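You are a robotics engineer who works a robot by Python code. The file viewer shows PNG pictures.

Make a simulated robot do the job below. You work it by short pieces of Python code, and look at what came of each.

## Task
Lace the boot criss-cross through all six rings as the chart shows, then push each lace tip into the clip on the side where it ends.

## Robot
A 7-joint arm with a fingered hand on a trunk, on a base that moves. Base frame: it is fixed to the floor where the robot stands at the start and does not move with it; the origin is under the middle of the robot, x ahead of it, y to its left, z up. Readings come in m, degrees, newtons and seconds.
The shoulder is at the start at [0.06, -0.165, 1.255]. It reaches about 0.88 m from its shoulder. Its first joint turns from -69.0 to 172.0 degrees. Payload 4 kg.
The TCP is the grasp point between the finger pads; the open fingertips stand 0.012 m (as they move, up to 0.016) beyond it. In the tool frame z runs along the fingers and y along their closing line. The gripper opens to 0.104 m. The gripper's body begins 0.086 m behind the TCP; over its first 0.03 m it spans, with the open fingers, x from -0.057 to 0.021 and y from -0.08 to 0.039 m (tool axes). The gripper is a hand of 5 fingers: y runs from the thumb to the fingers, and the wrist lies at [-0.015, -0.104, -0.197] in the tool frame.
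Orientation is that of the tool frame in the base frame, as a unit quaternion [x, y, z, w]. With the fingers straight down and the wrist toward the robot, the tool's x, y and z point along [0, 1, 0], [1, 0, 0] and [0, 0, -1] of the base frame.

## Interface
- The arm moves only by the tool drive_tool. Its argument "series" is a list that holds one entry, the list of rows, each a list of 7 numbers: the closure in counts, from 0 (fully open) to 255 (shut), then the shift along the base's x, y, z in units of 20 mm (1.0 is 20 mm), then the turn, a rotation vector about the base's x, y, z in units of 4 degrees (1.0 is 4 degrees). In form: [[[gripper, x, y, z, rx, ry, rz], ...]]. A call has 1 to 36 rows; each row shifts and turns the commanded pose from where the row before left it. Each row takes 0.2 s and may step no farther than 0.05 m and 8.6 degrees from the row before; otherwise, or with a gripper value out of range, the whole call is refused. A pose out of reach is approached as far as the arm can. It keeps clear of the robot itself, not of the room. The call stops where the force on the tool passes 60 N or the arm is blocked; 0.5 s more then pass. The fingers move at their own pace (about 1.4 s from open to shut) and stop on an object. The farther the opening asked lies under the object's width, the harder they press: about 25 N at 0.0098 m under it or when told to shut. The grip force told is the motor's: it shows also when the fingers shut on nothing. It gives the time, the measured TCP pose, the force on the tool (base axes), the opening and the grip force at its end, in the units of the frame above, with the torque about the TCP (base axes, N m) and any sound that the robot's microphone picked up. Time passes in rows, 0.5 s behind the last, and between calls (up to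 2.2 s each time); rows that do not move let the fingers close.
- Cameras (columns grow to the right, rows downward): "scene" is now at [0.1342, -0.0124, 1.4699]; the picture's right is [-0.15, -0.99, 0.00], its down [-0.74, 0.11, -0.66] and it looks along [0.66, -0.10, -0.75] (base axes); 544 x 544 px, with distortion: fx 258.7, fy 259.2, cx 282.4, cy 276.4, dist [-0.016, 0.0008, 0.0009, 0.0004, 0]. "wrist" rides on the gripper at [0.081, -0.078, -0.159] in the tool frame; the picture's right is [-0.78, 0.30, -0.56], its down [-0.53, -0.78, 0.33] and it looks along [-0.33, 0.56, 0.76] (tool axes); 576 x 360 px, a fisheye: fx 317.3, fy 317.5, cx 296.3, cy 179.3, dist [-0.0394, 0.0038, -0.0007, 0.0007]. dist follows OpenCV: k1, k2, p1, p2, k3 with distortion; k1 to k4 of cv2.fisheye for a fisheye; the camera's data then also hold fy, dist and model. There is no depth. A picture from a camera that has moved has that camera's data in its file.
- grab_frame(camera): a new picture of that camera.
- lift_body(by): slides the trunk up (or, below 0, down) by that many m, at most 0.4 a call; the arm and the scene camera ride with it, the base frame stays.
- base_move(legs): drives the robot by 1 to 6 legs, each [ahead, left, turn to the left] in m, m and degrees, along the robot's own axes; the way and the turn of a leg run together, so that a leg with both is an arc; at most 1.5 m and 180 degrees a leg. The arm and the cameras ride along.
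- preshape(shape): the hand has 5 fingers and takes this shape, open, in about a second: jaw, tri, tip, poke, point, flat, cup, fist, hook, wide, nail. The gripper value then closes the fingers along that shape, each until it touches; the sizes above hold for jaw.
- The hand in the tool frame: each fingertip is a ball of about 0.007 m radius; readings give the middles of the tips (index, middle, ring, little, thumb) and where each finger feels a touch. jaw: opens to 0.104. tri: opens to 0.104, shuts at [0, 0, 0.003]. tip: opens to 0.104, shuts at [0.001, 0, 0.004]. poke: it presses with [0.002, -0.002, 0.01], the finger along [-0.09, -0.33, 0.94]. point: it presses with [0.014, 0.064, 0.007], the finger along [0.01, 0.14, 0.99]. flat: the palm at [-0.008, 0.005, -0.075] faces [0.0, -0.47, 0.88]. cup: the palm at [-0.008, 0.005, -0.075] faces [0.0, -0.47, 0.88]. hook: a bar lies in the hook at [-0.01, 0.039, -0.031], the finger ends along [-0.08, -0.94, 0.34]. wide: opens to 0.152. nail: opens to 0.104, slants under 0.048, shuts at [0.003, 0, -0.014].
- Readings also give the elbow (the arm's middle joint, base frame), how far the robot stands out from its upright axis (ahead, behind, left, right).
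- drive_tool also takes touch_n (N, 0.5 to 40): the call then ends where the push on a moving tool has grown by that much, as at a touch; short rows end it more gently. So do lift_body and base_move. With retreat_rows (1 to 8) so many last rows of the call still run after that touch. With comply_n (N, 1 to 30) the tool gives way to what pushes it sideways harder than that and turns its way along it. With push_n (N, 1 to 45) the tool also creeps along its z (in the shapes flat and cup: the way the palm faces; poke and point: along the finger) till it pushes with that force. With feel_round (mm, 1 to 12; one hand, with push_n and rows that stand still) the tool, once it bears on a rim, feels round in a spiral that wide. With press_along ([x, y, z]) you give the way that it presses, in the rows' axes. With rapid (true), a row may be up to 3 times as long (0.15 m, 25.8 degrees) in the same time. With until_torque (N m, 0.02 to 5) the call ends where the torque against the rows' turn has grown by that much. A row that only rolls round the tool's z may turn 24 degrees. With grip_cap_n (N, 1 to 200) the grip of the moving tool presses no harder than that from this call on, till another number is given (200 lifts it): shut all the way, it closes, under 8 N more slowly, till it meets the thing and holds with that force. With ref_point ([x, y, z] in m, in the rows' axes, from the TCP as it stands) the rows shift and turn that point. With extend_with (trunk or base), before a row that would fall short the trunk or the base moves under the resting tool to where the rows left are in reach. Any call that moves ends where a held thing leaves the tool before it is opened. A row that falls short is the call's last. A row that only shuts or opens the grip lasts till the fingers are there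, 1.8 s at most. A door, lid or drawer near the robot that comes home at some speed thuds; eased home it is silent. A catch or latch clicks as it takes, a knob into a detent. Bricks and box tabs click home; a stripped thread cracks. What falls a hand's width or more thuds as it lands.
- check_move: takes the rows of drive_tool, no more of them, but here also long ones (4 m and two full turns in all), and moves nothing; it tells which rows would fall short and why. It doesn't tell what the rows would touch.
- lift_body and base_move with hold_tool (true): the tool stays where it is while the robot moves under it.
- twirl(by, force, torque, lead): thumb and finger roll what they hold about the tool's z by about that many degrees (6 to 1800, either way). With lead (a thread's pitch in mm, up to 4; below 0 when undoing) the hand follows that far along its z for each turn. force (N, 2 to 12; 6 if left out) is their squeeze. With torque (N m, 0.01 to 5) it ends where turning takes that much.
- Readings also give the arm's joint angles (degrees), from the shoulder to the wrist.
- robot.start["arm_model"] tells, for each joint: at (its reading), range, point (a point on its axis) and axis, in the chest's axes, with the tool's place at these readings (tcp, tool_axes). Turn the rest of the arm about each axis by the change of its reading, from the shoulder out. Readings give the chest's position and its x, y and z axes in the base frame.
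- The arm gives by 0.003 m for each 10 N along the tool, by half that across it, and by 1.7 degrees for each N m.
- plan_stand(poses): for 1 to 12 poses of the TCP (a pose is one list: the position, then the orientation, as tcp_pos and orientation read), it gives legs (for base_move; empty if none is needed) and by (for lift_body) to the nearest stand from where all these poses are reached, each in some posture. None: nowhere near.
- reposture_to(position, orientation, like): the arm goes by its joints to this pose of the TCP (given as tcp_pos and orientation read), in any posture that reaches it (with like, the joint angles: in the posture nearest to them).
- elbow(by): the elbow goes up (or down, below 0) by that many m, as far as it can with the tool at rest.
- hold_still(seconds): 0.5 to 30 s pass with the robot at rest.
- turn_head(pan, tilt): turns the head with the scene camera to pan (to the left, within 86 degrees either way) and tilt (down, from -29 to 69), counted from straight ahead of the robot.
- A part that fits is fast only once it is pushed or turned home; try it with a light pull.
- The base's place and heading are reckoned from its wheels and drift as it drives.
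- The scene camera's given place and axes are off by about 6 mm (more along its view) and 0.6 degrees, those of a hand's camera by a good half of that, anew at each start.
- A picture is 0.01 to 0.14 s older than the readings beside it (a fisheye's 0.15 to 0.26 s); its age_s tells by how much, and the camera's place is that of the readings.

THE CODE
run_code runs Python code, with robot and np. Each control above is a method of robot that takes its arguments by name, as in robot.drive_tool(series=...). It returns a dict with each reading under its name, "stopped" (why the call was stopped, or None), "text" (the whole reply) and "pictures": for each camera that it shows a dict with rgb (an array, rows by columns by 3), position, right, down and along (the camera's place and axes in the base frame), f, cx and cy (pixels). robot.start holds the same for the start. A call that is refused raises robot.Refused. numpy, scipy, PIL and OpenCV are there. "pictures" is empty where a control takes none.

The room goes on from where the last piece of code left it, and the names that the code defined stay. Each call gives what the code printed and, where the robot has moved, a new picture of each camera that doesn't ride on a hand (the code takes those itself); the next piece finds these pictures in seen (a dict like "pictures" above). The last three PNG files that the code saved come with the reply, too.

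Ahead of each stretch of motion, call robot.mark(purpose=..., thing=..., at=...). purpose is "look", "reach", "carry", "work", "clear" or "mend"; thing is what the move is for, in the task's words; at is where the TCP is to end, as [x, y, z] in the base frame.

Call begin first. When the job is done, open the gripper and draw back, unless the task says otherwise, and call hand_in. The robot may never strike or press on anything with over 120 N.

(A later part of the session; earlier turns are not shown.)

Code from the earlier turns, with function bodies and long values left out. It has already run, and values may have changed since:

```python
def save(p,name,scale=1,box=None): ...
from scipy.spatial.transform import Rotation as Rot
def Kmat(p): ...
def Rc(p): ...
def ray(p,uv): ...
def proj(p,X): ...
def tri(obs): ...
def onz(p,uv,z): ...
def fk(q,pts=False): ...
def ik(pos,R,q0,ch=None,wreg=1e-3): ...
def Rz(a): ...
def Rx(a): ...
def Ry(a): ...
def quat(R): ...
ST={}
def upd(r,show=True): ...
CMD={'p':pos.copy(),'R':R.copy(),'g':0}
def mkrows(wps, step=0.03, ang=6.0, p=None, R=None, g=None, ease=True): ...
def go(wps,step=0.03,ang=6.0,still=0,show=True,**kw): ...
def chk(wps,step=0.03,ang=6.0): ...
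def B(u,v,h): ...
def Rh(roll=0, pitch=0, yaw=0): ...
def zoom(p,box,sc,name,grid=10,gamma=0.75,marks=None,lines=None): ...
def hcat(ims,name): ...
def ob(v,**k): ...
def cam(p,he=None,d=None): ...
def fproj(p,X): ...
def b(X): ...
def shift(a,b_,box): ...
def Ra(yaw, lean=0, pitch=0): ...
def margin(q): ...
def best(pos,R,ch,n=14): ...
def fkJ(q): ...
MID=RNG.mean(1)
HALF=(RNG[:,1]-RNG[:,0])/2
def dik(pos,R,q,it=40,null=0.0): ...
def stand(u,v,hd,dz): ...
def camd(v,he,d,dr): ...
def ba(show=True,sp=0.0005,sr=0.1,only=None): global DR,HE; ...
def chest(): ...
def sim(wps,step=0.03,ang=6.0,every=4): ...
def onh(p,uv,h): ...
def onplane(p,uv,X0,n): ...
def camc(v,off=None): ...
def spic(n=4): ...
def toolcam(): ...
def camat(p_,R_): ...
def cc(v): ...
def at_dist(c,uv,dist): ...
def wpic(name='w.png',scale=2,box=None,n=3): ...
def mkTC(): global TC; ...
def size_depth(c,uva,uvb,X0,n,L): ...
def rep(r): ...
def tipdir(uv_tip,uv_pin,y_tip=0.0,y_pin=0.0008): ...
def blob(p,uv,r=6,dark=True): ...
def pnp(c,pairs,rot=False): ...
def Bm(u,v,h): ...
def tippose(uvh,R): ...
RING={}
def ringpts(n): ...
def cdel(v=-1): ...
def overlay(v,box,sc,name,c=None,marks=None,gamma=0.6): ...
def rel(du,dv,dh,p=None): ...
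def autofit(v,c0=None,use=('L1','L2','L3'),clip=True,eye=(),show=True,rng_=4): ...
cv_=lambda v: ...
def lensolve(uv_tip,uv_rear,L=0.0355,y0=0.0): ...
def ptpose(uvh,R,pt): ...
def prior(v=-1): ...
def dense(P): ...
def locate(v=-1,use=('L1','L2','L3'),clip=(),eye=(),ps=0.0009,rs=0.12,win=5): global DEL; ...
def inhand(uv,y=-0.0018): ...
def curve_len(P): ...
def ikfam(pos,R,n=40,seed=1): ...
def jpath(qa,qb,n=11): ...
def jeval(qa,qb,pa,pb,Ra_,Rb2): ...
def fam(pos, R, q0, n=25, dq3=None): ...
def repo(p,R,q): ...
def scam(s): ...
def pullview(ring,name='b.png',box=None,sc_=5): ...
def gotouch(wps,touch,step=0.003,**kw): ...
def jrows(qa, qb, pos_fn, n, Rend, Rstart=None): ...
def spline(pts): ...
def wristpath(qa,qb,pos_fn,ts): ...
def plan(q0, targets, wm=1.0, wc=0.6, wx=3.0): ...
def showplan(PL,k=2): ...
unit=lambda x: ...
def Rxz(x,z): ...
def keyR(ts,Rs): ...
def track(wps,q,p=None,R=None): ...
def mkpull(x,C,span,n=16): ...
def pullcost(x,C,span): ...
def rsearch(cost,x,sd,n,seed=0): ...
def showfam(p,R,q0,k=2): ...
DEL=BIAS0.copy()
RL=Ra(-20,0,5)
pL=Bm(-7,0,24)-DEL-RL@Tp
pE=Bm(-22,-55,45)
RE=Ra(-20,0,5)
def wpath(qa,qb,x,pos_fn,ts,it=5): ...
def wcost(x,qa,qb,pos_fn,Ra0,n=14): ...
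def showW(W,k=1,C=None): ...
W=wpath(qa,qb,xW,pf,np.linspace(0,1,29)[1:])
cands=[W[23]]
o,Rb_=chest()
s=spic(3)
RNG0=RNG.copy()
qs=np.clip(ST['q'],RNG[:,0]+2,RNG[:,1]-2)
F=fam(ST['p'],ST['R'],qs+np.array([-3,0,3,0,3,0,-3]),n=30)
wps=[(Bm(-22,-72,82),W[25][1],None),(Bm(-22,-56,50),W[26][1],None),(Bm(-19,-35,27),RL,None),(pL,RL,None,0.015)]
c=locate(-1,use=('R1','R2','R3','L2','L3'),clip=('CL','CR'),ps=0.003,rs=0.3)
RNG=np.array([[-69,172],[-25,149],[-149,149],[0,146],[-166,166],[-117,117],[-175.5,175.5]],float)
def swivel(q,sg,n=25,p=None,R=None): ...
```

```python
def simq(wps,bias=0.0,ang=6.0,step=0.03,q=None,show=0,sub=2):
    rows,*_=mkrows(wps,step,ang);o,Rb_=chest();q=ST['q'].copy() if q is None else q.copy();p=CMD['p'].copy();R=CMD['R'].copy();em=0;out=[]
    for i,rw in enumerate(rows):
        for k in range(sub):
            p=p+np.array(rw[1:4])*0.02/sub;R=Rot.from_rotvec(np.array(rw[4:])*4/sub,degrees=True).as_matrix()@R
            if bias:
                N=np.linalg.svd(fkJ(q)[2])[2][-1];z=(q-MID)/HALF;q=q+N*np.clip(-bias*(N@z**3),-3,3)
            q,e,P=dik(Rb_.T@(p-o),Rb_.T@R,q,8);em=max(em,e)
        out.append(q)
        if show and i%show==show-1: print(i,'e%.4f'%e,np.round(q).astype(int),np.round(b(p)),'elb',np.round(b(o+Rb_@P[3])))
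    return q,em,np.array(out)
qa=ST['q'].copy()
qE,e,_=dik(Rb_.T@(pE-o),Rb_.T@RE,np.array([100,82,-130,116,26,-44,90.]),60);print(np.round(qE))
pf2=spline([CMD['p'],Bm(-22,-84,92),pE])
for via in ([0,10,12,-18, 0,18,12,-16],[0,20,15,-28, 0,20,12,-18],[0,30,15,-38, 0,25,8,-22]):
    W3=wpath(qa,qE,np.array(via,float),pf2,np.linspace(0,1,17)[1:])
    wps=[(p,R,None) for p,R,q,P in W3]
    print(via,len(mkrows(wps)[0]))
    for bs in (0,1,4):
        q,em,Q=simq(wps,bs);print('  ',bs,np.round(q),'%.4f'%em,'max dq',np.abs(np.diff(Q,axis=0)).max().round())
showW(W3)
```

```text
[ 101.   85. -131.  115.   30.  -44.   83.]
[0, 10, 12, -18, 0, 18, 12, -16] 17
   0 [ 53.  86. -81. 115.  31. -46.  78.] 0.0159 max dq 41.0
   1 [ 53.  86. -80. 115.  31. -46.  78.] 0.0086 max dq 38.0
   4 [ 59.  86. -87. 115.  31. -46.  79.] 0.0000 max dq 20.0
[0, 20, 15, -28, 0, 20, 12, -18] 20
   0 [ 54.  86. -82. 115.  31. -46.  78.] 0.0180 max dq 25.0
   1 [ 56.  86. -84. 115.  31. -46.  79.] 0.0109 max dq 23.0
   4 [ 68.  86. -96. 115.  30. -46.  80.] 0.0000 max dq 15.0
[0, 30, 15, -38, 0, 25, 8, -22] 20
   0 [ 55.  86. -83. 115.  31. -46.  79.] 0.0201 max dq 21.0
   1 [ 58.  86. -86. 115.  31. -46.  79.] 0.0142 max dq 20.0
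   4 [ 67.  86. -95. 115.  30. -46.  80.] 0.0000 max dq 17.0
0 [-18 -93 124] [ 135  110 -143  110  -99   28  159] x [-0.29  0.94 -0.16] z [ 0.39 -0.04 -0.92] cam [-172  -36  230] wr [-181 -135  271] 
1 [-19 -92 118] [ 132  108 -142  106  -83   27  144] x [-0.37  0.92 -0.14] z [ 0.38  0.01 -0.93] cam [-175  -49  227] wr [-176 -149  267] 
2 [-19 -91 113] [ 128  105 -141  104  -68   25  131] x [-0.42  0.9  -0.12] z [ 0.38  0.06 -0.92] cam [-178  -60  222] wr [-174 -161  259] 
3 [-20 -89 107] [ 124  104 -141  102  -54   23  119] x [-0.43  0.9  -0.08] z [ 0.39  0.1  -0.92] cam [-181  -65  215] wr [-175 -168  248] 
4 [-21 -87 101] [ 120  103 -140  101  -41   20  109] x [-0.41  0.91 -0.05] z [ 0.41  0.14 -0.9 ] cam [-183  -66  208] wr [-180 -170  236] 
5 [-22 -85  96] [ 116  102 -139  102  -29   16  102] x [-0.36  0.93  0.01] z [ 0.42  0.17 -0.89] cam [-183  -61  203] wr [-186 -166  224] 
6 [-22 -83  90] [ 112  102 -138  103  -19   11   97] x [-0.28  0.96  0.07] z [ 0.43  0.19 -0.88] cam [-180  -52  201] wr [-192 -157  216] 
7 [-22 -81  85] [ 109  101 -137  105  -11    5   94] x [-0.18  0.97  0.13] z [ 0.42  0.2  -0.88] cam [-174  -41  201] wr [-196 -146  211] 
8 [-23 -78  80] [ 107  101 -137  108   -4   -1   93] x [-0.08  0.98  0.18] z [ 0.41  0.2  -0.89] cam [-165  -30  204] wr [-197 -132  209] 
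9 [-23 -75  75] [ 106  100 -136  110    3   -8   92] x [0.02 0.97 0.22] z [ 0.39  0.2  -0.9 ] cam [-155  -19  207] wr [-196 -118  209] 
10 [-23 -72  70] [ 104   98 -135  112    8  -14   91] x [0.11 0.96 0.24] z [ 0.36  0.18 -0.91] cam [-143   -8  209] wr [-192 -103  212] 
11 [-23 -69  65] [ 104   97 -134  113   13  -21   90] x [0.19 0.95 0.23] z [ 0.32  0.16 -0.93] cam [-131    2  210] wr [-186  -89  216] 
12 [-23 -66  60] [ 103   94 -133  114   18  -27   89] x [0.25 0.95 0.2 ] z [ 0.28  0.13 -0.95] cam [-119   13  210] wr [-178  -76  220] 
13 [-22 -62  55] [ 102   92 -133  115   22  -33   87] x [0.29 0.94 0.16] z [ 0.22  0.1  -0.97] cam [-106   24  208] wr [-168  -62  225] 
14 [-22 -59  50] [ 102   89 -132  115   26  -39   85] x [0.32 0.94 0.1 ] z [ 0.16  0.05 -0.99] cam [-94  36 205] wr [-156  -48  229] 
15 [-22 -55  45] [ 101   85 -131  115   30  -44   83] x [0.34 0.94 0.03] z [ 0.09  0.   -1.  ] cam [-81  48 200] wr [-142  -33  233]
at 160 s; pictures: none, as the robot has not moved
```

```python
for via in ([0,20,15,-28, 0,20,12,-18],[0,30,15,-38, 0,25,8,-22],[0,25,25,-45, 0,20,20,-25],[15,20,22,-42, 15,10,20,-22]):
    W3=wpath(qa,qE,np.array(via,float),pf2,np.linspace(0,1,17)[1:])
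    wps=[(p,R,None) for p,R,q,P in W3]+[(Bm(-19,-35,27),RL,None),(pL,Ra(-20,-15,5),None)]
    print(via);chk(wps,ang=7)
    for bs in (0,2):
        q,em,Q=simq(wps,bs,ang=7);print('  ',bs,np.round(q),'%.4f'%em,'max dq',np.abs(np.diff(Q,axis=0)).max().round())
simq(wps,1,ang=7,show=1);showW(W3,2)
```

```text
[0, 20, 15, -28, 0, 20, 12, -18]
20 every row is in reach
fingertips at the last pose, as now bent (base frame): [[0.725, -0.058, 1.016], [0.713, -0.06, 1.056], [0.708, -0.074, 1.067], [0.705, -0.083, 1.075], [0.711, -0.057, 1.016]]
   0 [ 53.  71. -82. 115.  21. -72.  79.] 0.0175 max dq 41.0
   2 [ 54.  71. -83. 115.  21. -71.  79.] 0.0042 max dq 32.0
[0, 30, 15, -38, 0, 25, 8, -22]
21 every row is in reach
fingertips at the last pose, as now bent (base frame): [[0.725, -0.058, 1.016], [0.713, -0.06, 1.056], [0.708, -0.074, 1.067], [0.705, -0.083, 1.075], [0.711, -0.057, 1.016]]
   0 [ 54.  71. -83. 115.  21. -71.  79.] 0.0201 max dq 30.0
   2 [ 55.  71. -85. 115.  21. -71.  79.] 0.0076 max dq 29.0
[0, 25, 25, -45, 0, 20, 20, -25]
26 every row is in reach
fingertips at the last pose, as now bent (base frame): [[0.725, -0.058, 1.016], [0.713, -0.06, 1.056], [0.708, -0.074, 1.067], [0.705, -0.083, 1.075], [0.71, -0.057, 1.016]]
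   0 [ 62.  71. -92. 115.  22. -71.  81.] 0.0136 max dq 26.0
   2 [ 65.  71. -95. 115.  22. -70.  82.] 0.0051 max dq 21.0
[15, 20, 22, -42, 15, 10, 20, -22]
28 every row is in reach
fingertips at the last pose, as now bent (base frame): [[0.725, -0.058, 1.016], [0.713, -0.06, 1.056], [0.708, -0.074, 1.067], [0.705, -0.083, 1.075], [0.71, -0.057, 1.016]]
   0 [ 39.  70. -65. 115.  20. -73.  73.] 0.0072 max dq 41.0
   2 [ 48.  71. -75. 115.  21. -72.  77.] 0.0000 max dq 22.0
0 e0.0000 [ 135  110 -143  112 -107   28  166] [-17. -94. 127.] elb [-500. -156.  299.]
1 e0.0000 [ 133  107 -141  110 -101   30  158] [-18. -93. 124.] elb [-489. -162.  316.]
2 e0.0000 [ 131  105 -141  109  -94   31  150] [-18. -92. 121.] elb [-483. -164.  324.]
3 e0.0000 [ 131  104 -141  107  -89   32  142] [-19. -92. 118.] elb [-477. -166.  330.]
4 e0.0000 [ 132  102 -142  104  -78   33  129] [-19. -91. 113.] elb [-471. -168.  334.]
5 e0.0000 [ 133  102 -145  102  -69   33  120] [-20. -89. 107.] elb [-468. -168.  334.]
6 e0.0000 [ 134  103 -147  101  -63   33  113] [-21. -87. 101.] elb [-469. -167.  330.]
7 e0.0002 [ 135  103 -149  100  -59   31  111] [-22. -85.  96.] elb [-473. -166.  326.]
8 e0.0028 [ 133  104 -149  100  -56   27  111] [-22. -83.  90.] elb [-476. -166.  326.]
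9 e0.0003 [ 130  104 -149  102  -55   23  115] [-22. -81.  85.] elb [-479. -165.  327.]
10 e0.0000 [ 128  103 -148  102  -55   19  118] [-23. -80.  82.] elb [-479. -166.  331.]
11 e0.0000 [ 125  103 -147  103  -54   16  122] [-23. -78.  80.] elb [-479. -167.  336.]
12 e0.0000 [ 120  102 -145  104  -55   12  126] [-23. -77.  77.] elb [-476. -168.  344.]
13 e0.0000 [ 113  100 -140  105  -57    7  132] [-23. -75.  75.] elb [-472. -170.  354.]
14 e0.0000 [  97   97 -127  107  -62    2  143] [-23. -74.  72.] elb [-463. -172.  371.]
15 e0.0000 [ 62  96 -97 108 -52  -4 139] [-23. -72.  70.] elb [-449. -173.  391.]
16 e0.0000 [ 48  95 -84 109 -33  -8 124] [-23. -71.  67.] elb [-443. -173.  396.]
17 e0.0000 [ 42  95 -79 110 -22 -11 116] [-23. -69.  65.] elb [-440. -173.  397.]
18 e0.0000 [ 39  95 -75 112 -11 -15 108] [-23. -67.  62.] elb [-437. -174.  397.]
19 e0.0000 [ 37  94 -73 113  -3 -18 103] [-23. -66.  60.] elb [-434. -174.  395.]
20 e0.0000 [ 35  92 -69 114  11 -26  94] [-22. -62.  55.] elb [-427. -174.  388.]
21 e0.0000 [ 36  90 -67 115  22 -36  85] [-22. -59.  50.] elb [-418. -173.  376.]
22 e0.0000 [ 37  88 -66 115  27 -41  80] [-22. -57.  47.] elb [-411. -172.  368.]
23 e0.0000 [ 38  86 -65 115  31 -47  77] [-22. -55.  45.] elb [-403. -171.  359.]
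24 e0.0000 [ 37  82 -66 115  27 -49  80] [-19. -35.  27.] elb [-390. -167.  341.]
25 e0.0000 [ 38  78 -66 116  25 -58  78] [-16. -27.  23.] elb [-376. -162.  324.]
26 e0.0000 [ 39  74 -66 116  22 -66  76] [-14. -18.  20.] elb [-360. -155.  307.]
27 e0.0000 [ 40  70 -67 115  20 -73  74] [-11. -10.  16.] elb [-343. -146.  290.]
1 [-19 -92 118] [ 124  102 -136  107  -87   29  142] x [-0.49  0.83 -0.28] z [ 0.33 -0.12 -0.94] cam [-174  -48  228] wr [-161 -139  284] 
3 [-20 -89 107] [ 111   98 -128  102  -61   28  115] x [-0.61  0.75 -0.27] z [ 0.34 -0.05 -0.94] cam [-180  -71  217] wr [-154 -159  272] 
5 [-22 -85  96] [ 101   97 -123  100  -40   24   98] x [-0.59  0.77 -0.22] z [ 0.38  0.02 -0.93] cam [-185  -75  202] wr [-161 -168  250] 
7 [-22 -81  85] [  93   97 -120  102  -25   16   92] x [-0.47  0.87 -0.12] z [ 0.38  0.08 -0.92] cam [-184  -60  193] wr [-174 -160  230] 
9 [-23 -75  75] [  89   97 -120  105  -13    4   92] x [-0.27  0.96  0.01] z [ 0.37  0.12 -0.92] cam [-173  -34  192] wr [-185 -139  215] 
11 [-23 -69  65] [  89   96 -122  110    0  -10   91] x [-0.04  0.99  0.11] z [ 0.35  0.12 -0.93] cam [-154   -6  195] wr [-188 -107  210] 
13 [-22 -62  55] [  94   93 -126  114   15  -27   87] x [0.19 0.97 0.13] z [ 0.26  0.08 -0.96] cam [-123   21  200] wr [-176  -71  217] 
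15 [-22 -55  45] [ 101   85 -131  115   30  -44   83] x [0.34 0.94 0.03] z [ 0.09  0.   -1.  ] cam [-81  48 200] wr [-142  -33  233]
at 160 s; pictures: scene
```

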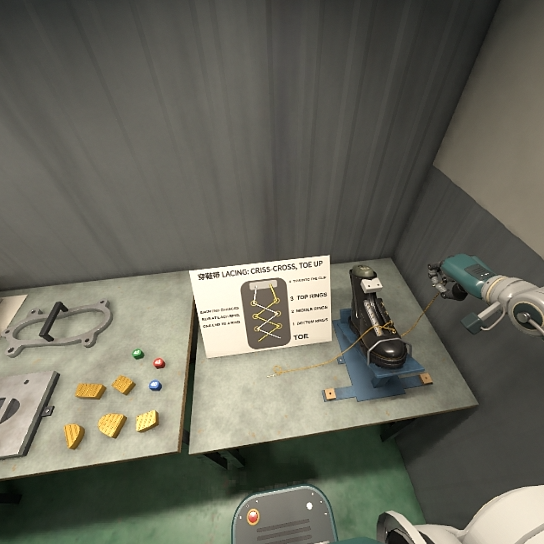

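```python
RNG=RNG0.copy()
W3=wpath(qa,qE,np.array([0,22,17,-32, 0,20,12,-19.]),pf2,np.linspace(0,1,17)[1:])
wps=[(p,R,None) for p,R,q,P in W3]+[(Bm(-20,-38,29),RL,None),(pL,RL,None,0.012)]
chk(wps,ang=6)
robot.mark(purpose='carry',thing='lace tip, to the middle left ring',at=pL.tolist())
r=go(wps,ang=6,still=2);rep(r)
w=wpic('w.png')
overlay(-1,(200,150,380,300),6,'a.png')
```

```text
24 every row is in reach
fingertips at the last pose, as now bent (base frame): [[0.724, -0.061, 1.017], [0.711, -0.073, 1.055], [0.706, -0.09, 1.062], [0.702, -0.101, 1.067], [0.71, -0.061, 1.017]]
t 165.1 stop None p [0.7213, -0.0624, 1.0026] F [0.4, -0.8, 0.1] w 0.0 g 3.3 q [62.1, 78.9, -93.9, 115.5, 22.8, -51.3, 88.5] elb [0.4073, -0.2776, 1.3365]
  err mm [ 0.7  2.6 -0.3] deg [ 0.11 -0.05 -0.04]
    mean force: [-0.1, 0.01, -0.65]
    moment: [-0.01, 0.02, 0.03]
    width: 0.0
    grasp_force: 3.3
    fingertips: [[0.0046, 0.0041, -0.0137], [-0.0084, -0.0048, -0.0528], [-0.0249, -0.0063, -0.0612], [-0.0358, -0.0074, -0.0668], [0.0027, -0.0095, -0.0146]]
    touch: [[0.0036, -0.0014, -0.0101], -, -, -, [0.0039, -0.0056, -0.0083]]
WV 56 given-cmd [-0.4  2.7 -0.2]
at 165 s; pictures: scene, w.png, a.png
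```

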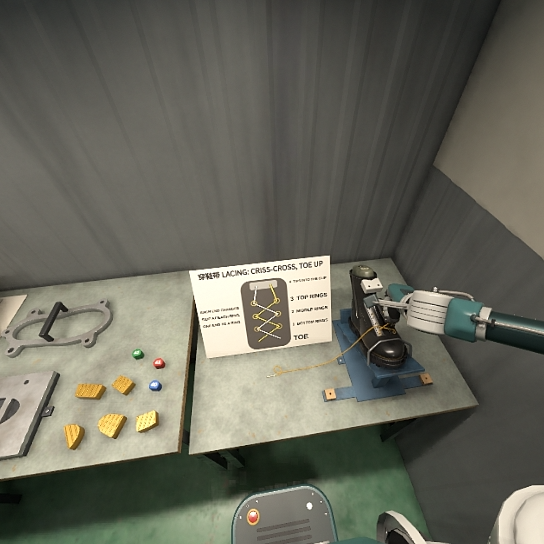

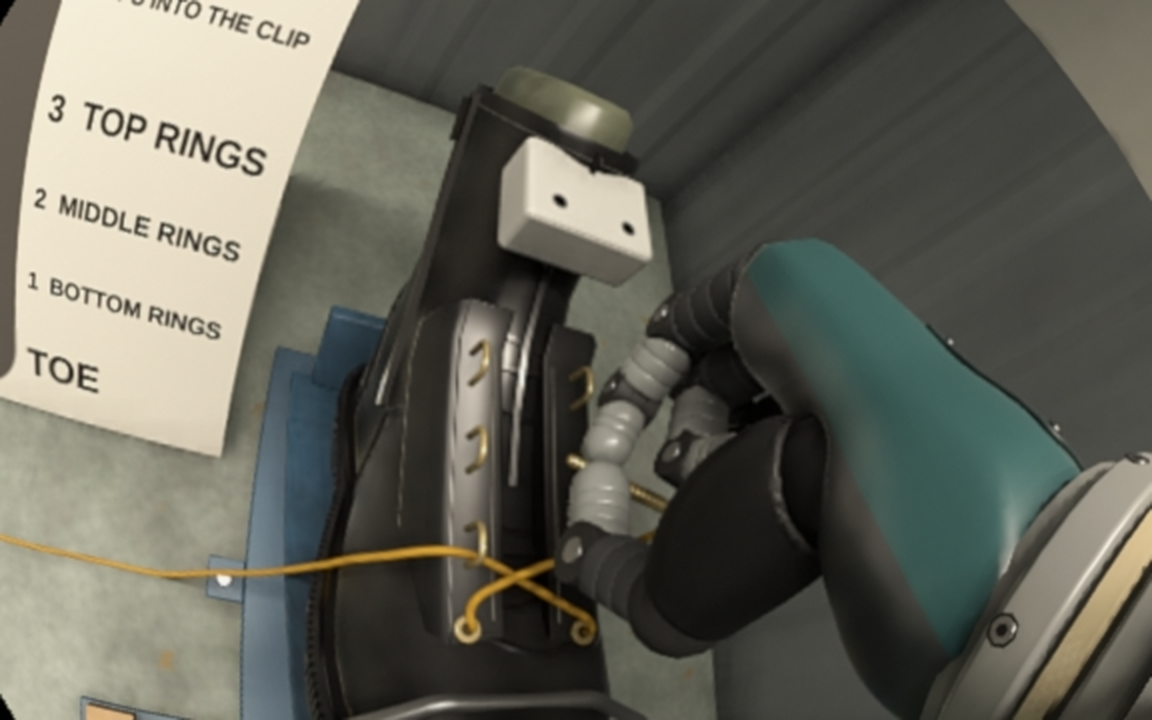

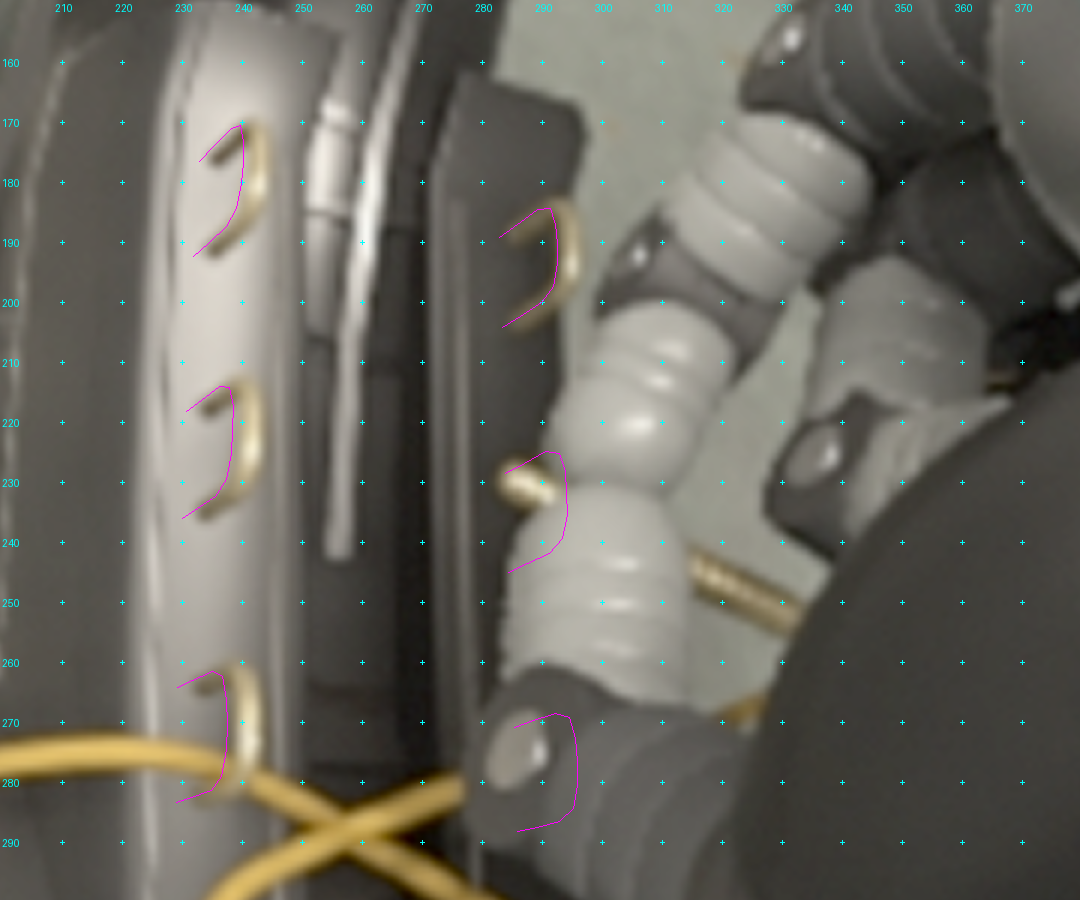

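```python
c=locate(-1,use=('L1','L2','L3','R3'),clip=('CL','CR'),eye=[('EL',(233.7,314.2)),('ER',(291,314.7))],ps=0.002)
Tp=inhand((284,229.5),-0.003);Tr=inhand((332,252.5),-0.003)
print('tip',b(CMD['p']+DEL+ST['R']@Tp),'rear',b(CMD['p']+DEL+ST['R']@Tr))
for k,v in RING.items(): print(k,np.round(b(v),1).tolist())
R1_=Ra(-18,6,5);wp=[ptpose((-4,9,8),R1_,Tp),ptpose((-2,14,2.5),Ra(-16,9,5),Tp)]
sim(wp,step=0.006,ang=3,every=2)
```

```text
DEL [ 2.2 -0.1 -0. ] vs prior [-0.3 -1.2 -0.6] rms 0.50 NP [-9.5 -7.9 31.2]
in hand [12.1 -3.  -9.2]
in hand [-20.4  -3.  -15. ]
tip [-8.0985  2.0039 25.5333] rear [-19.7047 -28.527   30.2908]
L1 [[-35.8, 19.8, -6.4], [-35.8, 19.8, -2.4], [-35.8, 19.8, 2.5], [-34.8, 19.8, 5.1], [-32.3, 19.8, 6.2], [-29.8, 19.8, 6.3], [-27.3, 19.8, 6.2], [-24.8, 19.8, 5.1], [-23.8, 19.8, 2.5], [-23.8, 19.8, -2.4], [-23.8, 19.8, -6.4]]
L2 [[-5.7, 19.9, -6.0], [-5.7, 19.9, -2.0], [-5.7, 19.9, 2.6], [-4.7, 19.9, 5.2], [-2.2, 19.9, 6.3], [0.3, 19.9, 6.4], [2.8, 19.9, 6.3], [5.3, 19.9, 5.2], [6.3, 19.9, 2.6], [6.3, 19.9, -2.0], [6.3, 19.9, -6.0]]
L3 [[24.4, 20.0, -5.5], [24.4, 20.0, -1.5], [24.4, 20.0, 3.2], [25.4, 20.0, 5.8], [27.9, 20.0, 6.9], [30.4, 20.0, 7.0], [32.9, 20.0, 6.9], [35.4, 20.0, 5.8], [36.4, 20.0, 3.2], [36.4, 20.0, -1.5], [36.4, 20.0, -5.5]]
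R1 [[-36.1, -20.1, -5.6], [-36.1, -20.1, -1.6], [-36.1, -20.1, 2.8], [-35.1, -20.1, 5.4], [-32.6, -20.1, 6.5], [-30.1, -20.1, 6.6], [-27.6, -20.1, 6.5], [-25.1, -20.1, 5.4], [-24.1, -20.1, 2.8], [-24.1, -20.1, -1.6], [-24.1, -20.1, -5.6]]
R2 [[-6.1, -19.9, -5.4], [-6.1, -19.9, -1.4], [-6.1, -19.9, 3.1], [-5.1, -19.9, 5.7], [-2.6, -19.9, 6.8], [-0.1, -19.9, 6.9], [2.4, -19.9, 6.8], [4.9, -19.9, 5.7], [5.9, -19.9, 3.1], [5.9, -19.9, -1.4], [5.9, -19.9, -5.4]]
R3 [[24.3, -19.9, -5.3], [24.3, -19.9, -1.3], [24.3, -19.9, 3.3], [25.3, -19.9, 5.9], [27.8, -19.9, 7.0], [30.3, -19.9, 7.1], [32.8, -19.9, 7.0], [35.3, -19.9, 5.9], [36.3, -19.9, 3.3], [36.3, -19.9, -1.3], [36.3, -19.9, -5.3]]
1 e0.0000 [ 61  79 -94 113  22 -46  90] tcp [-8. -6.  7.] elb [-361. -162.  345.] wr [-132.    4.  193.] cam [-72.  88. 165.]
3 e0.0000 [ 60  79 -94 112  21 -41  92] tcp [-6. -2. -2.] elb [-361. -162.  342.] wr [-133.   -4.  182.] cam [-74.  83. 159.]
5 e0.0000 [ 59  79 -95 110  20 -36  92] tcp [-3.  3. -8.] elb [-361. -162.  341.] wr [-133.  -12.  173.] cam [-77.  78. 156.]
at 165 s; pictures: none, as the robot has not moved
```

```python
Tp=np.array([0.0119,-0.0029,-0.0082])
wp=[ptpose((-4,9,10),Ra(-19,4,5),Tp),ptpose((-1.5,14,3.5),Ra(-16,8,5),Tp)]
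robot.mark(purpose='carry',thing='lace tip, into the mouth of the middle left ring',at=wp[-1][0].tolist())
r=go(wp,step=0.007,ang=3,still=2);rep(r)
w=wpic('w.png')
c=locate(-1,use=('L1','L2','L3'),clip=('CL','CR'),ps=0.002)
overlay(-1,(230,170,370,300),8,'a.png',c=c)
```

```text
t 166.9 stop None p [0.7253, -0.051, 0.981] F [-0.3, -0.1, 0.2] w 0.0 g 3.4 q [58.6, 78.7, -94.2, 110.8, 19.6, -37.3, 91.7] elb [0.4055, -0.2775, 1.3334]
  err mm [-0.3 -0.6  0.6] deg [ 0.   -0.09 -0.02]
    mean force: [0.13, -0.23, -0.14]
    moment: [0.04, -0.03, 0.04]
    width: 0.0
    grasp_force: 3.4
    fingertips: [[0.0046, 0.0041, -0.0137], [-0.0084, -0.0048, -0.0528], [-0.0249, -0.0063, -0.0612], [-0.0358, -0.0074, -0.0668], [0.0027, -0.0095, -0.0146]]
    touch: [[0.0033, -0.002, -0.0099], -, -, -, [0.0028, -0.0039, -0.0093]]
WV 57 given-cmd [-0.7  0.6 -1.2]
DEL [ 1.8 -1.3 -1.1] vs prior [-0.3 -0.2 -0.8] rms 0.54 NP [-2.9  2.3  7.8]
at 167 s; pictures: scene, w.png, a.png
```

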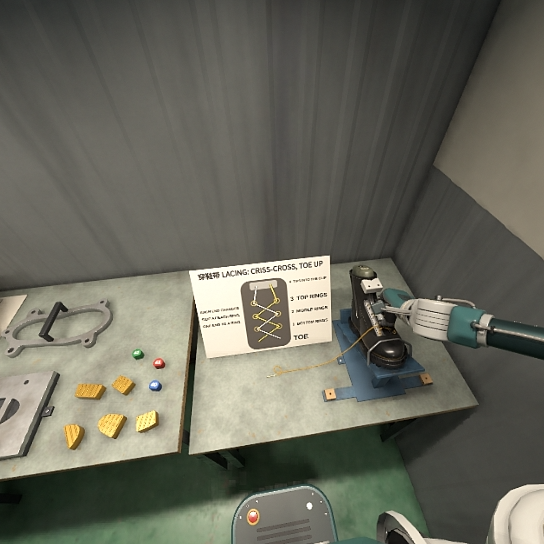

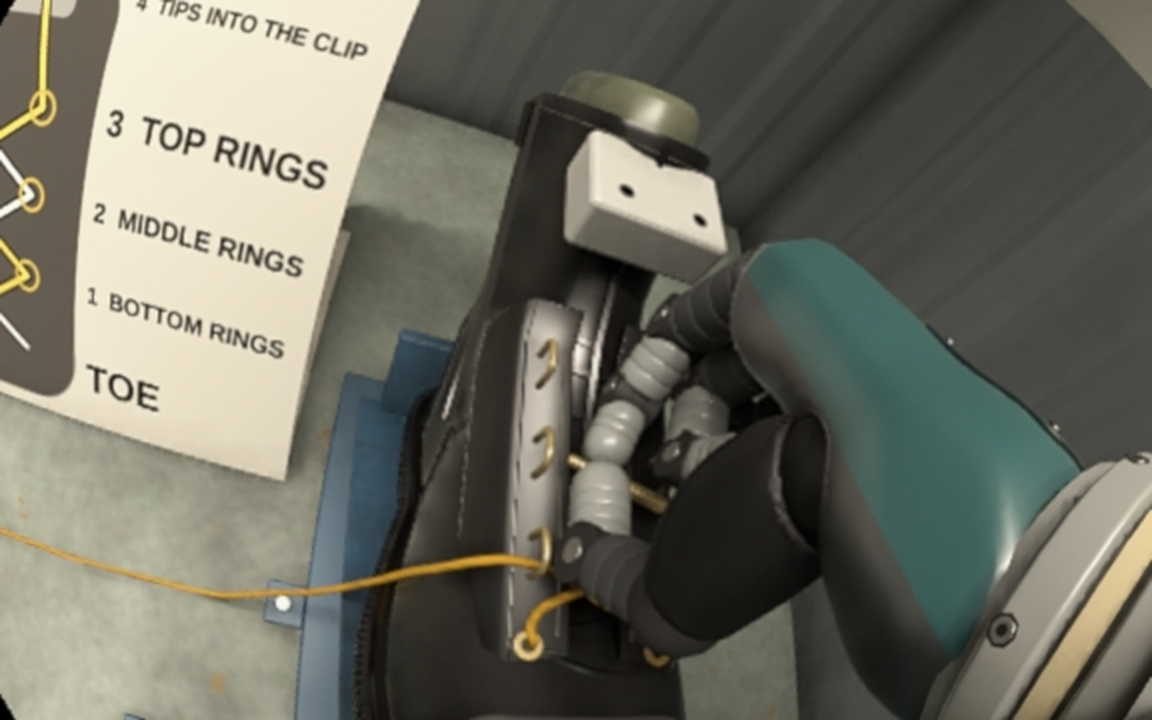

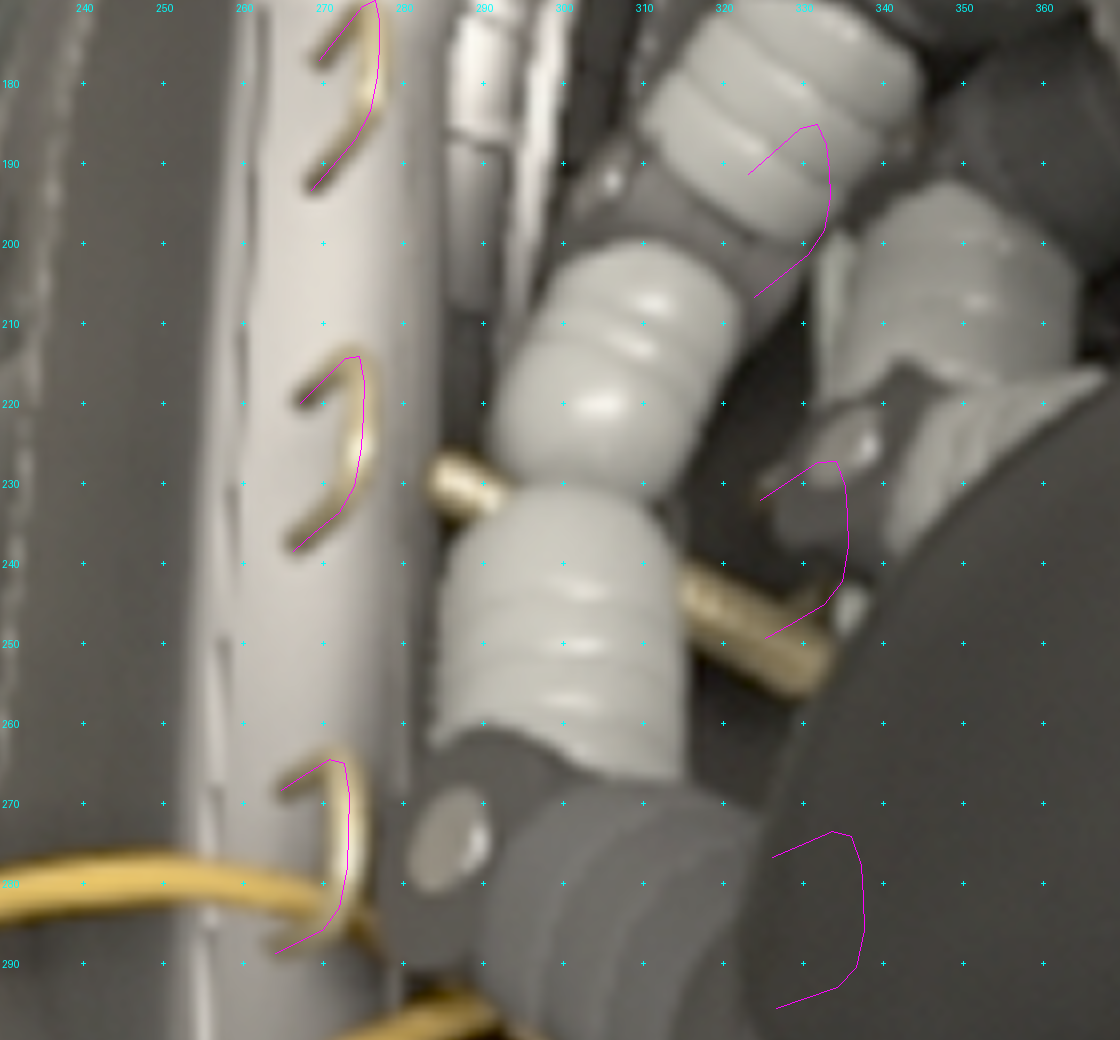

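```python
print(b(CMD['p']+DEL+ST['R']@Tp))
wp=[ptpose((-0.5,18,-0.5),Ra(-15,9,5),Tp),ptpose((0.3,21.5,-3.0),Ra(-13,10,5),Tp)]
robot.mark(purpose='carry',thing='lace tip, laid in the mouth of the middle left ring',at=wp[-1][0].tolist())
r=gotouch(wp,1.5,step=0.002);rep(r)
w=wpic(None)
c=locate(-1,use=('L1','L2','L3'),clip=('CL','CR'),ps=0.002)
overlay(-1,(240,180,360,290),9,'a.png',c=c)
print(b(CMD['p']+DEL+ST['R']@Tp))
s=spic(3);zoom(s,(355,280,415,345),12,'b.png',gamma=0.7,grid=20)
```

```text
[-1.8743 12.8333  2.402 ]
t 168.3 stop stopped in row 5: the force on the tool changed by as much as was asked; the commanded pose now lies on the row's line, as far along as the tool got p [0.7263, -0.0473, 0.9786] F [0.0, -0.6, 0.6] w 0.0 g 3.0 q [58.5, 78.4, -94.1, 110.1, 20.4, -35.7, 91.1] elb [0.4066, -0.2796, 1.3274]
    moment: [0.02, -0.01, 0.03]
    width: 0.0
    grasp_force: 3.0
    fingertips: [[0.0046, 0.0041, -0.0137], [-0.0084, -0.0048, -0.0528], [-0.0249, -0.0063, -0.0612], [-0.0358, -0.0074, -0.0668], [0.0033, -0.0083, -0.0153]]
    touch: [[0.0029, -0.0023, -0.0106], -, -, -, [0.0021, -0.0036, -0.0084]]
WV 58 given-cmd [0.2 0.3 0.2]
DEL [ 2.4 -2.3 -0.9] vs prior [-0.7 -0.9 -1.9] rms 0.33 NP [-1.2  4.7  5.8]
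[-0.3439 15.3503  0.6215]
at 168 s; pictures: scene, a.png, b.png
```

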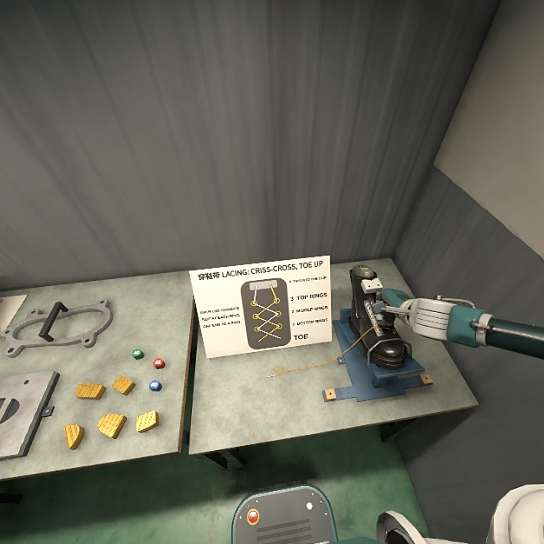

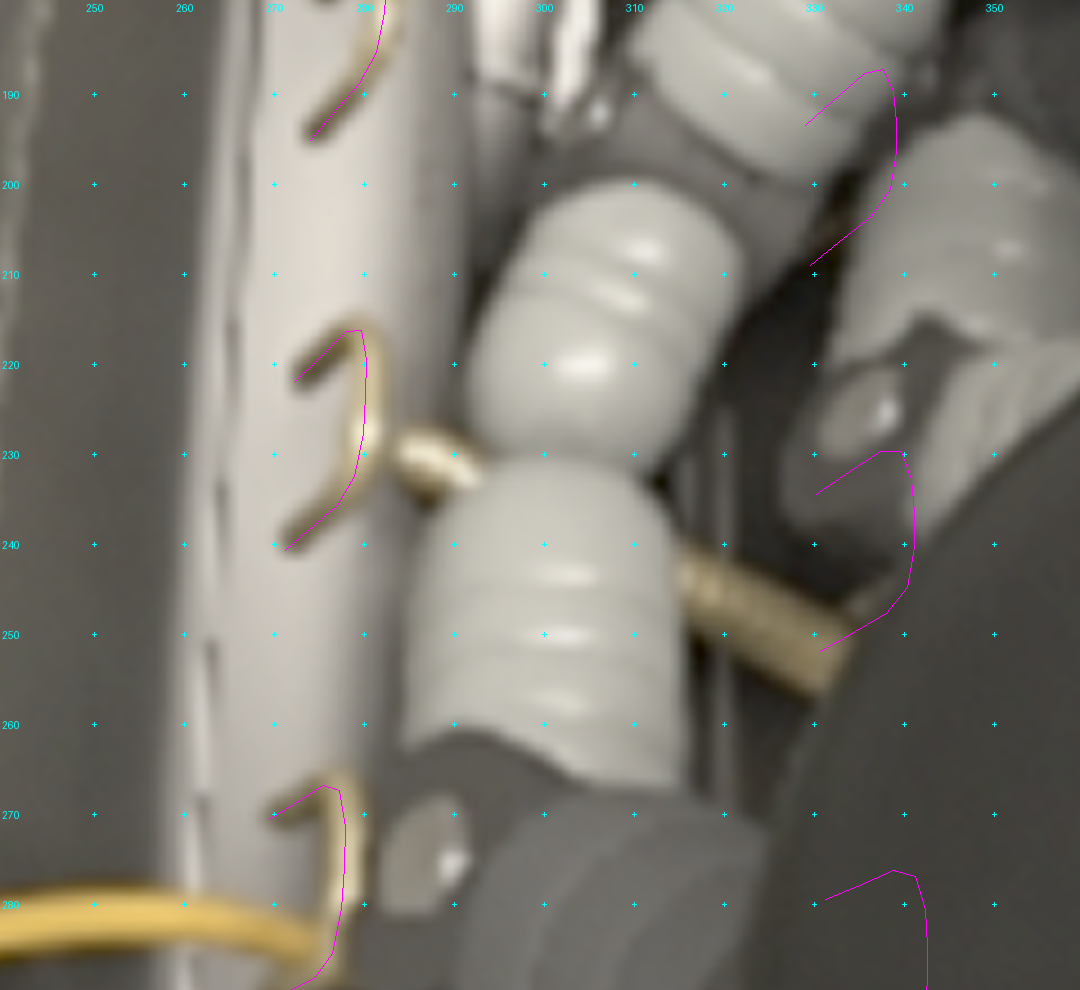

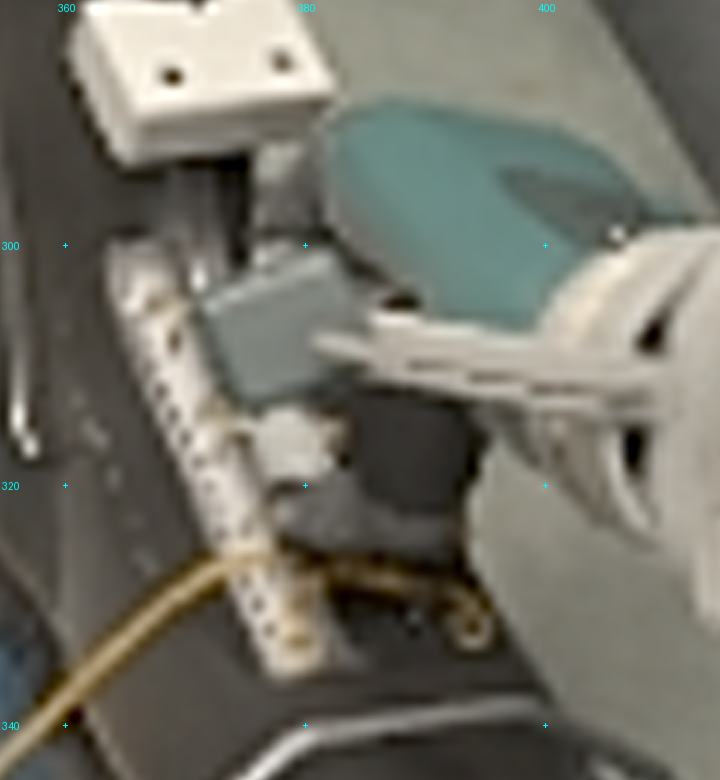

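```python
CMD['R']=ST['R'].copy() if Rot.from_matrix(CMD['R']@ST['R'].T).magnitude()>0.01 else CMD['R']
wp=[ptpose((0,17,1.8),Ra(-14,9,5),Tp),ptpose((0.6,22.5,1.5),Ra(-12,9,5),Tp)]
r=gotouch(wp,1.8,step=0.002);rep(r)
w=wpic(None)
c=locate(-1,use=('L1','L3'),clip=('CL','CR'),ps=0.002)
overlay(-1,(240,180,360,290),9,'a.png',c=c)
print(b(CMD['p']+DEL+ST['R']@Tp),[np.round(b(CMD['p']+DEL+ST['R']@np.array(r['fingertips'][i])),1) for i in (0,4)])
```

```text
t 169.7 stop stopped in row 4: the force on the tool changed by as much as was asked; the commanded pose now lies on the row's line, as far along as the tool got p [0.7262, -0.0447, 0.981] F [-0.5, 0.4, -0.1] w 0.0 g 3.2 q [58.7, 78.6, -94.2, 110.0, 21.2, -34.3, 89.2] elb [0.4061, -0.2778, 1.3319]
    moment: [0.0, 0.01, 0.01]
    width: 0.0
    grasp_force: 3.2
    fingertips: [[0.0046, 0.0041, -0.0137], [-0.0084, -0.0048, -0.0528], [-0.0249, -0.0063, -0.0612], [-0.0358, -0.0074, -0.0668], [0.0032, -0.0102, -0.0152]]
    touch: [[0.0032, -0.0017, -0.0103], -, -, -, [0.0032, -0.0049, -0.009]]
WV 59 given-cmd [-0.8  0.5  0.3]
DEL [ 2.1 -1.8 -0.1] vs prior [ 0.1 -0.7 -1.2] rms 0.36 NP [-0.7  7.6  7.8]
[-0.1594 18.2386  2.5732] [array([4.4, 8.7, 7.2]), array([-10. ,  10.5,   7.3])]
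at 170 s; pictures: scene, a.png
```

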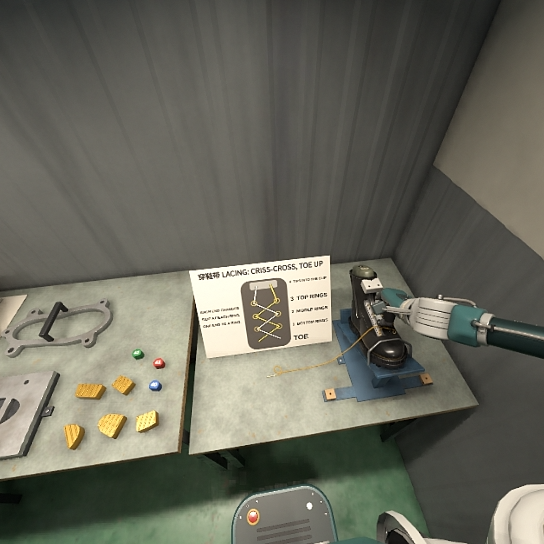

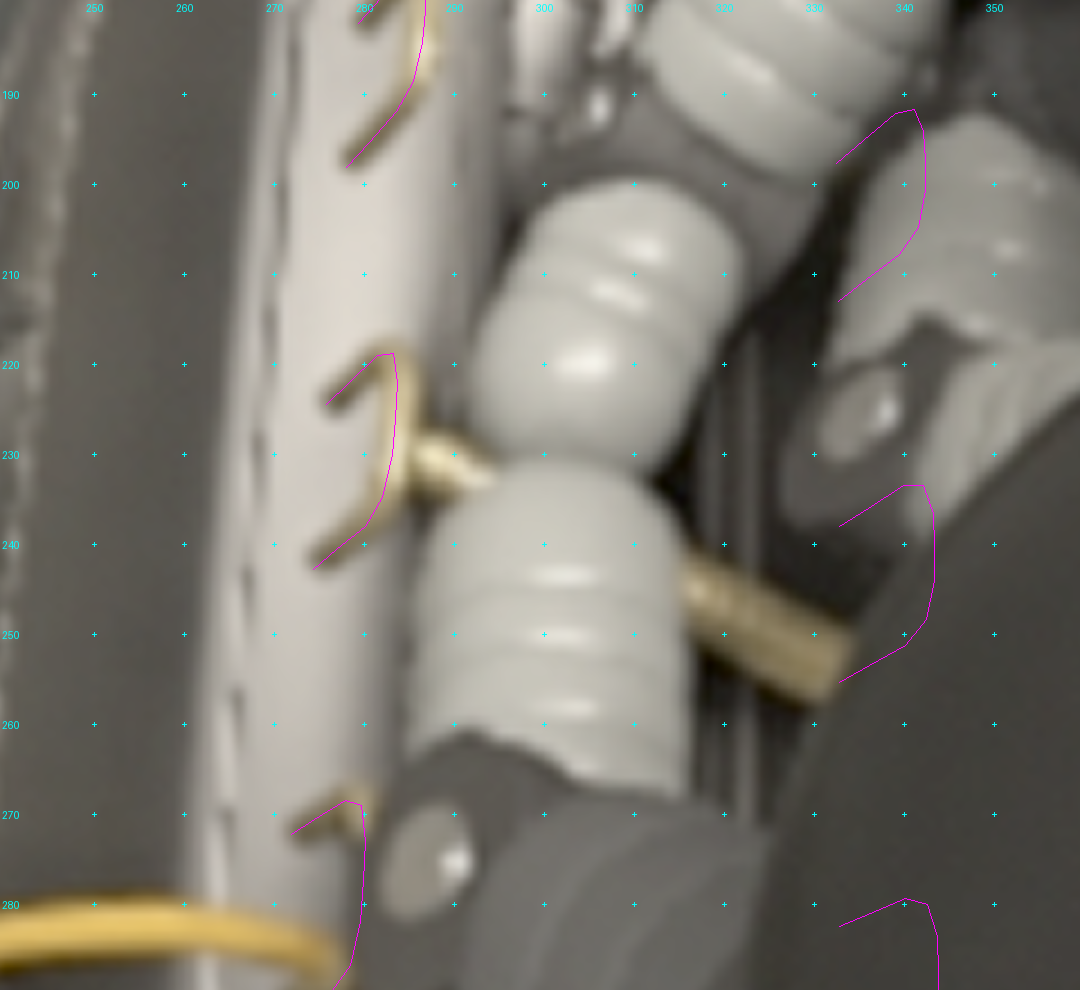

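```python
CMD['R']=ST['R'].copy() if Rot.from_matrix(CMD['R']@ST['R'].T).magnitude()>0.01 else CMD['R']
wp=[ptpose((0,18.3,1.2),Ra(-13,9,5),Tp),ptpose((0.6,22.5,0.9),Ra(-12,9,5),Tp)]
r=gotouch(wp,2.5,step=0.0015);rep(r)
w=wpic(None)
c=locate(-1,use=('L1','L3'),clip=('CL','CR'),ps=0.002)
overlay(-1,(240,180,360,290),9,'a.png',c=c)
print(b(CMD['p']+DEL+ST['R']@Tp),[np.round(b(CMD['p']+DEL+ST['R']@np.array(r['fingertips'][i])),1) for i in (0,4)])
```

```text
t 171.1 stop stopped in row 4: the force on the tool changed by as much as was asked; the commanded pose now lies on the row's line, as far along as the tool got p [0.7259, -0.0439, 0.9793] F [0.7, -1.4, 0.5] w 0.0 g 2.8 q [58.9, 78.7, -94.4, 109.3, 22.4, -32.1, 86.9] elb [0.4061, -0.2778, 1.3319]
    moment: [-0.02, 0.03, 0.06]
    width: 0.0
    grasp_force: 2.8
    fingertips: [[0.0046, 0.0041, -0.0137], [-0.0084, -0.0048, -0.0528], [-0.0249, -0.0063, -0.0612], [-0.0358, -0.0074, -0.0668], [0.0018, -0.0102, -0.0147]]
    touch: [[0.003, -0.0015, -0.0099], -, -, -, [0.0034, -0.0049, -0.0083]]
WV 60 given-cmd [0.2 0.2 1. ]
DEL [ 2.5 -2.1 -0.3] vs prior [-0.6 -0.6 -2.1] rms 0.31 NP [0.1 8.1 6.2]
[ 0.263  18.7406  1.066 ] [array([5.1, 9.4, 5.7]), array([-9.5,  9.4,  5. ])]
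at 171 s; pictures: scene, a.png
```

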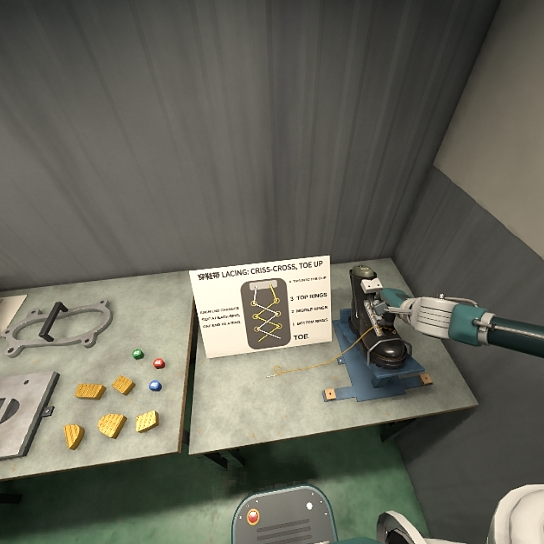

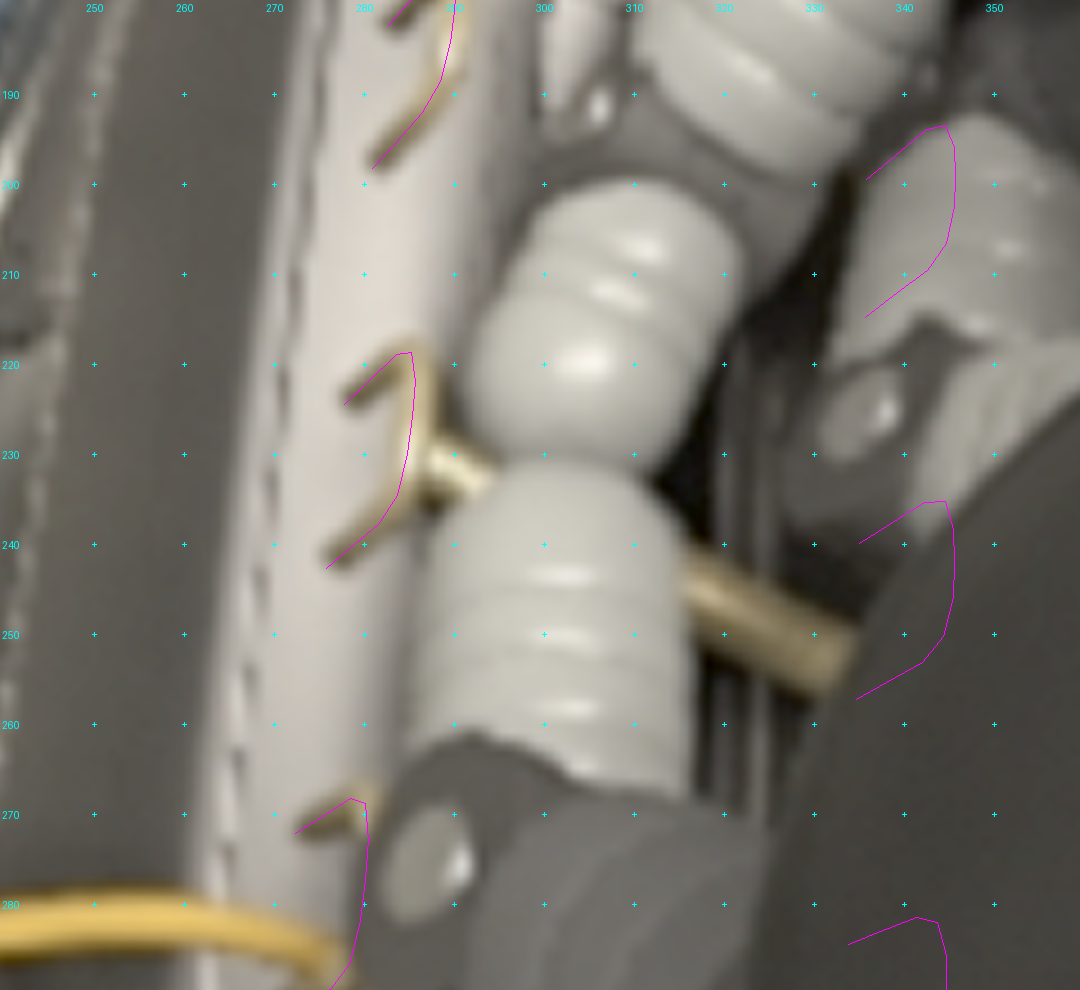

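```python
CMD['R']=ST['R'].copy() if Rot.from_matrix(CMD['R']@ST['R'].T).magnitude()>0.01 else CMD['R']
wp=[ptpose((0.2,18.8,1.5),Ra(-6,9,5),Tp),ptpose((0.3,22.5,1.3),Ra(-3,9,5),Tp)]
rows=mkrows(wp,0.0015)[0]
r=gotouch(wp,3.0,step=0.0015);rep(r)
w=wpic(None)
c=locate(-1,use=('L1','L3'),clip=('CL','CR'),ps=0.002)
overlay(-1,(240,180,360,290),9,'a.png',c=c)
print(b(CMD['p']+DEL+ST['R']@Tp),[np.round(b(CMD['p']+DEL+ST['R']@np.array(r['fingertips'][i])),1) for i in (0,4)])
```

```text
t 172.2 stop None p [0.7275, -0.0412, 0.9788] F [0.1, -3.4, -0.3] w 0.0 g 2.5 q [61.3, 78.7, -96.4, 107.3, 28.3, -26.4, 74.3] elb [0.4076, -0.2784, 1.3339]
    moment: [0.06, -0.03, -0.04]
    width: 0.0
    grasp_force: 2.5
    fingertips: [[0.0046, 0.0041, -0.0137], [-0.0084, -0.0048, -0.0528], [-0.0249, -0.0063, -0.0612], [-0.0358, -0.0074, -0.0668], [0.0032, -0.0102, -0.0154]]
    touch: [[0.0082, 0.0006, -0.0105], -, -, -, [0.0029, -0.0044, -0.0094]]
WV 61 given-cmd [ 0.9 -1.5  0.3]
DEL [ 2.1 -3.7  0.3] vs prior [-1.6 -0.5 -0.8] rms 3.83 NP [ 1.3 10.5  7.3]
[ 0.008  20.95    1.9027] [array([ 6.1, 12.5,  6.8]), array([-8.3, 11.7,  7. ])]
at 172 s; pictures: scene, a.png
```

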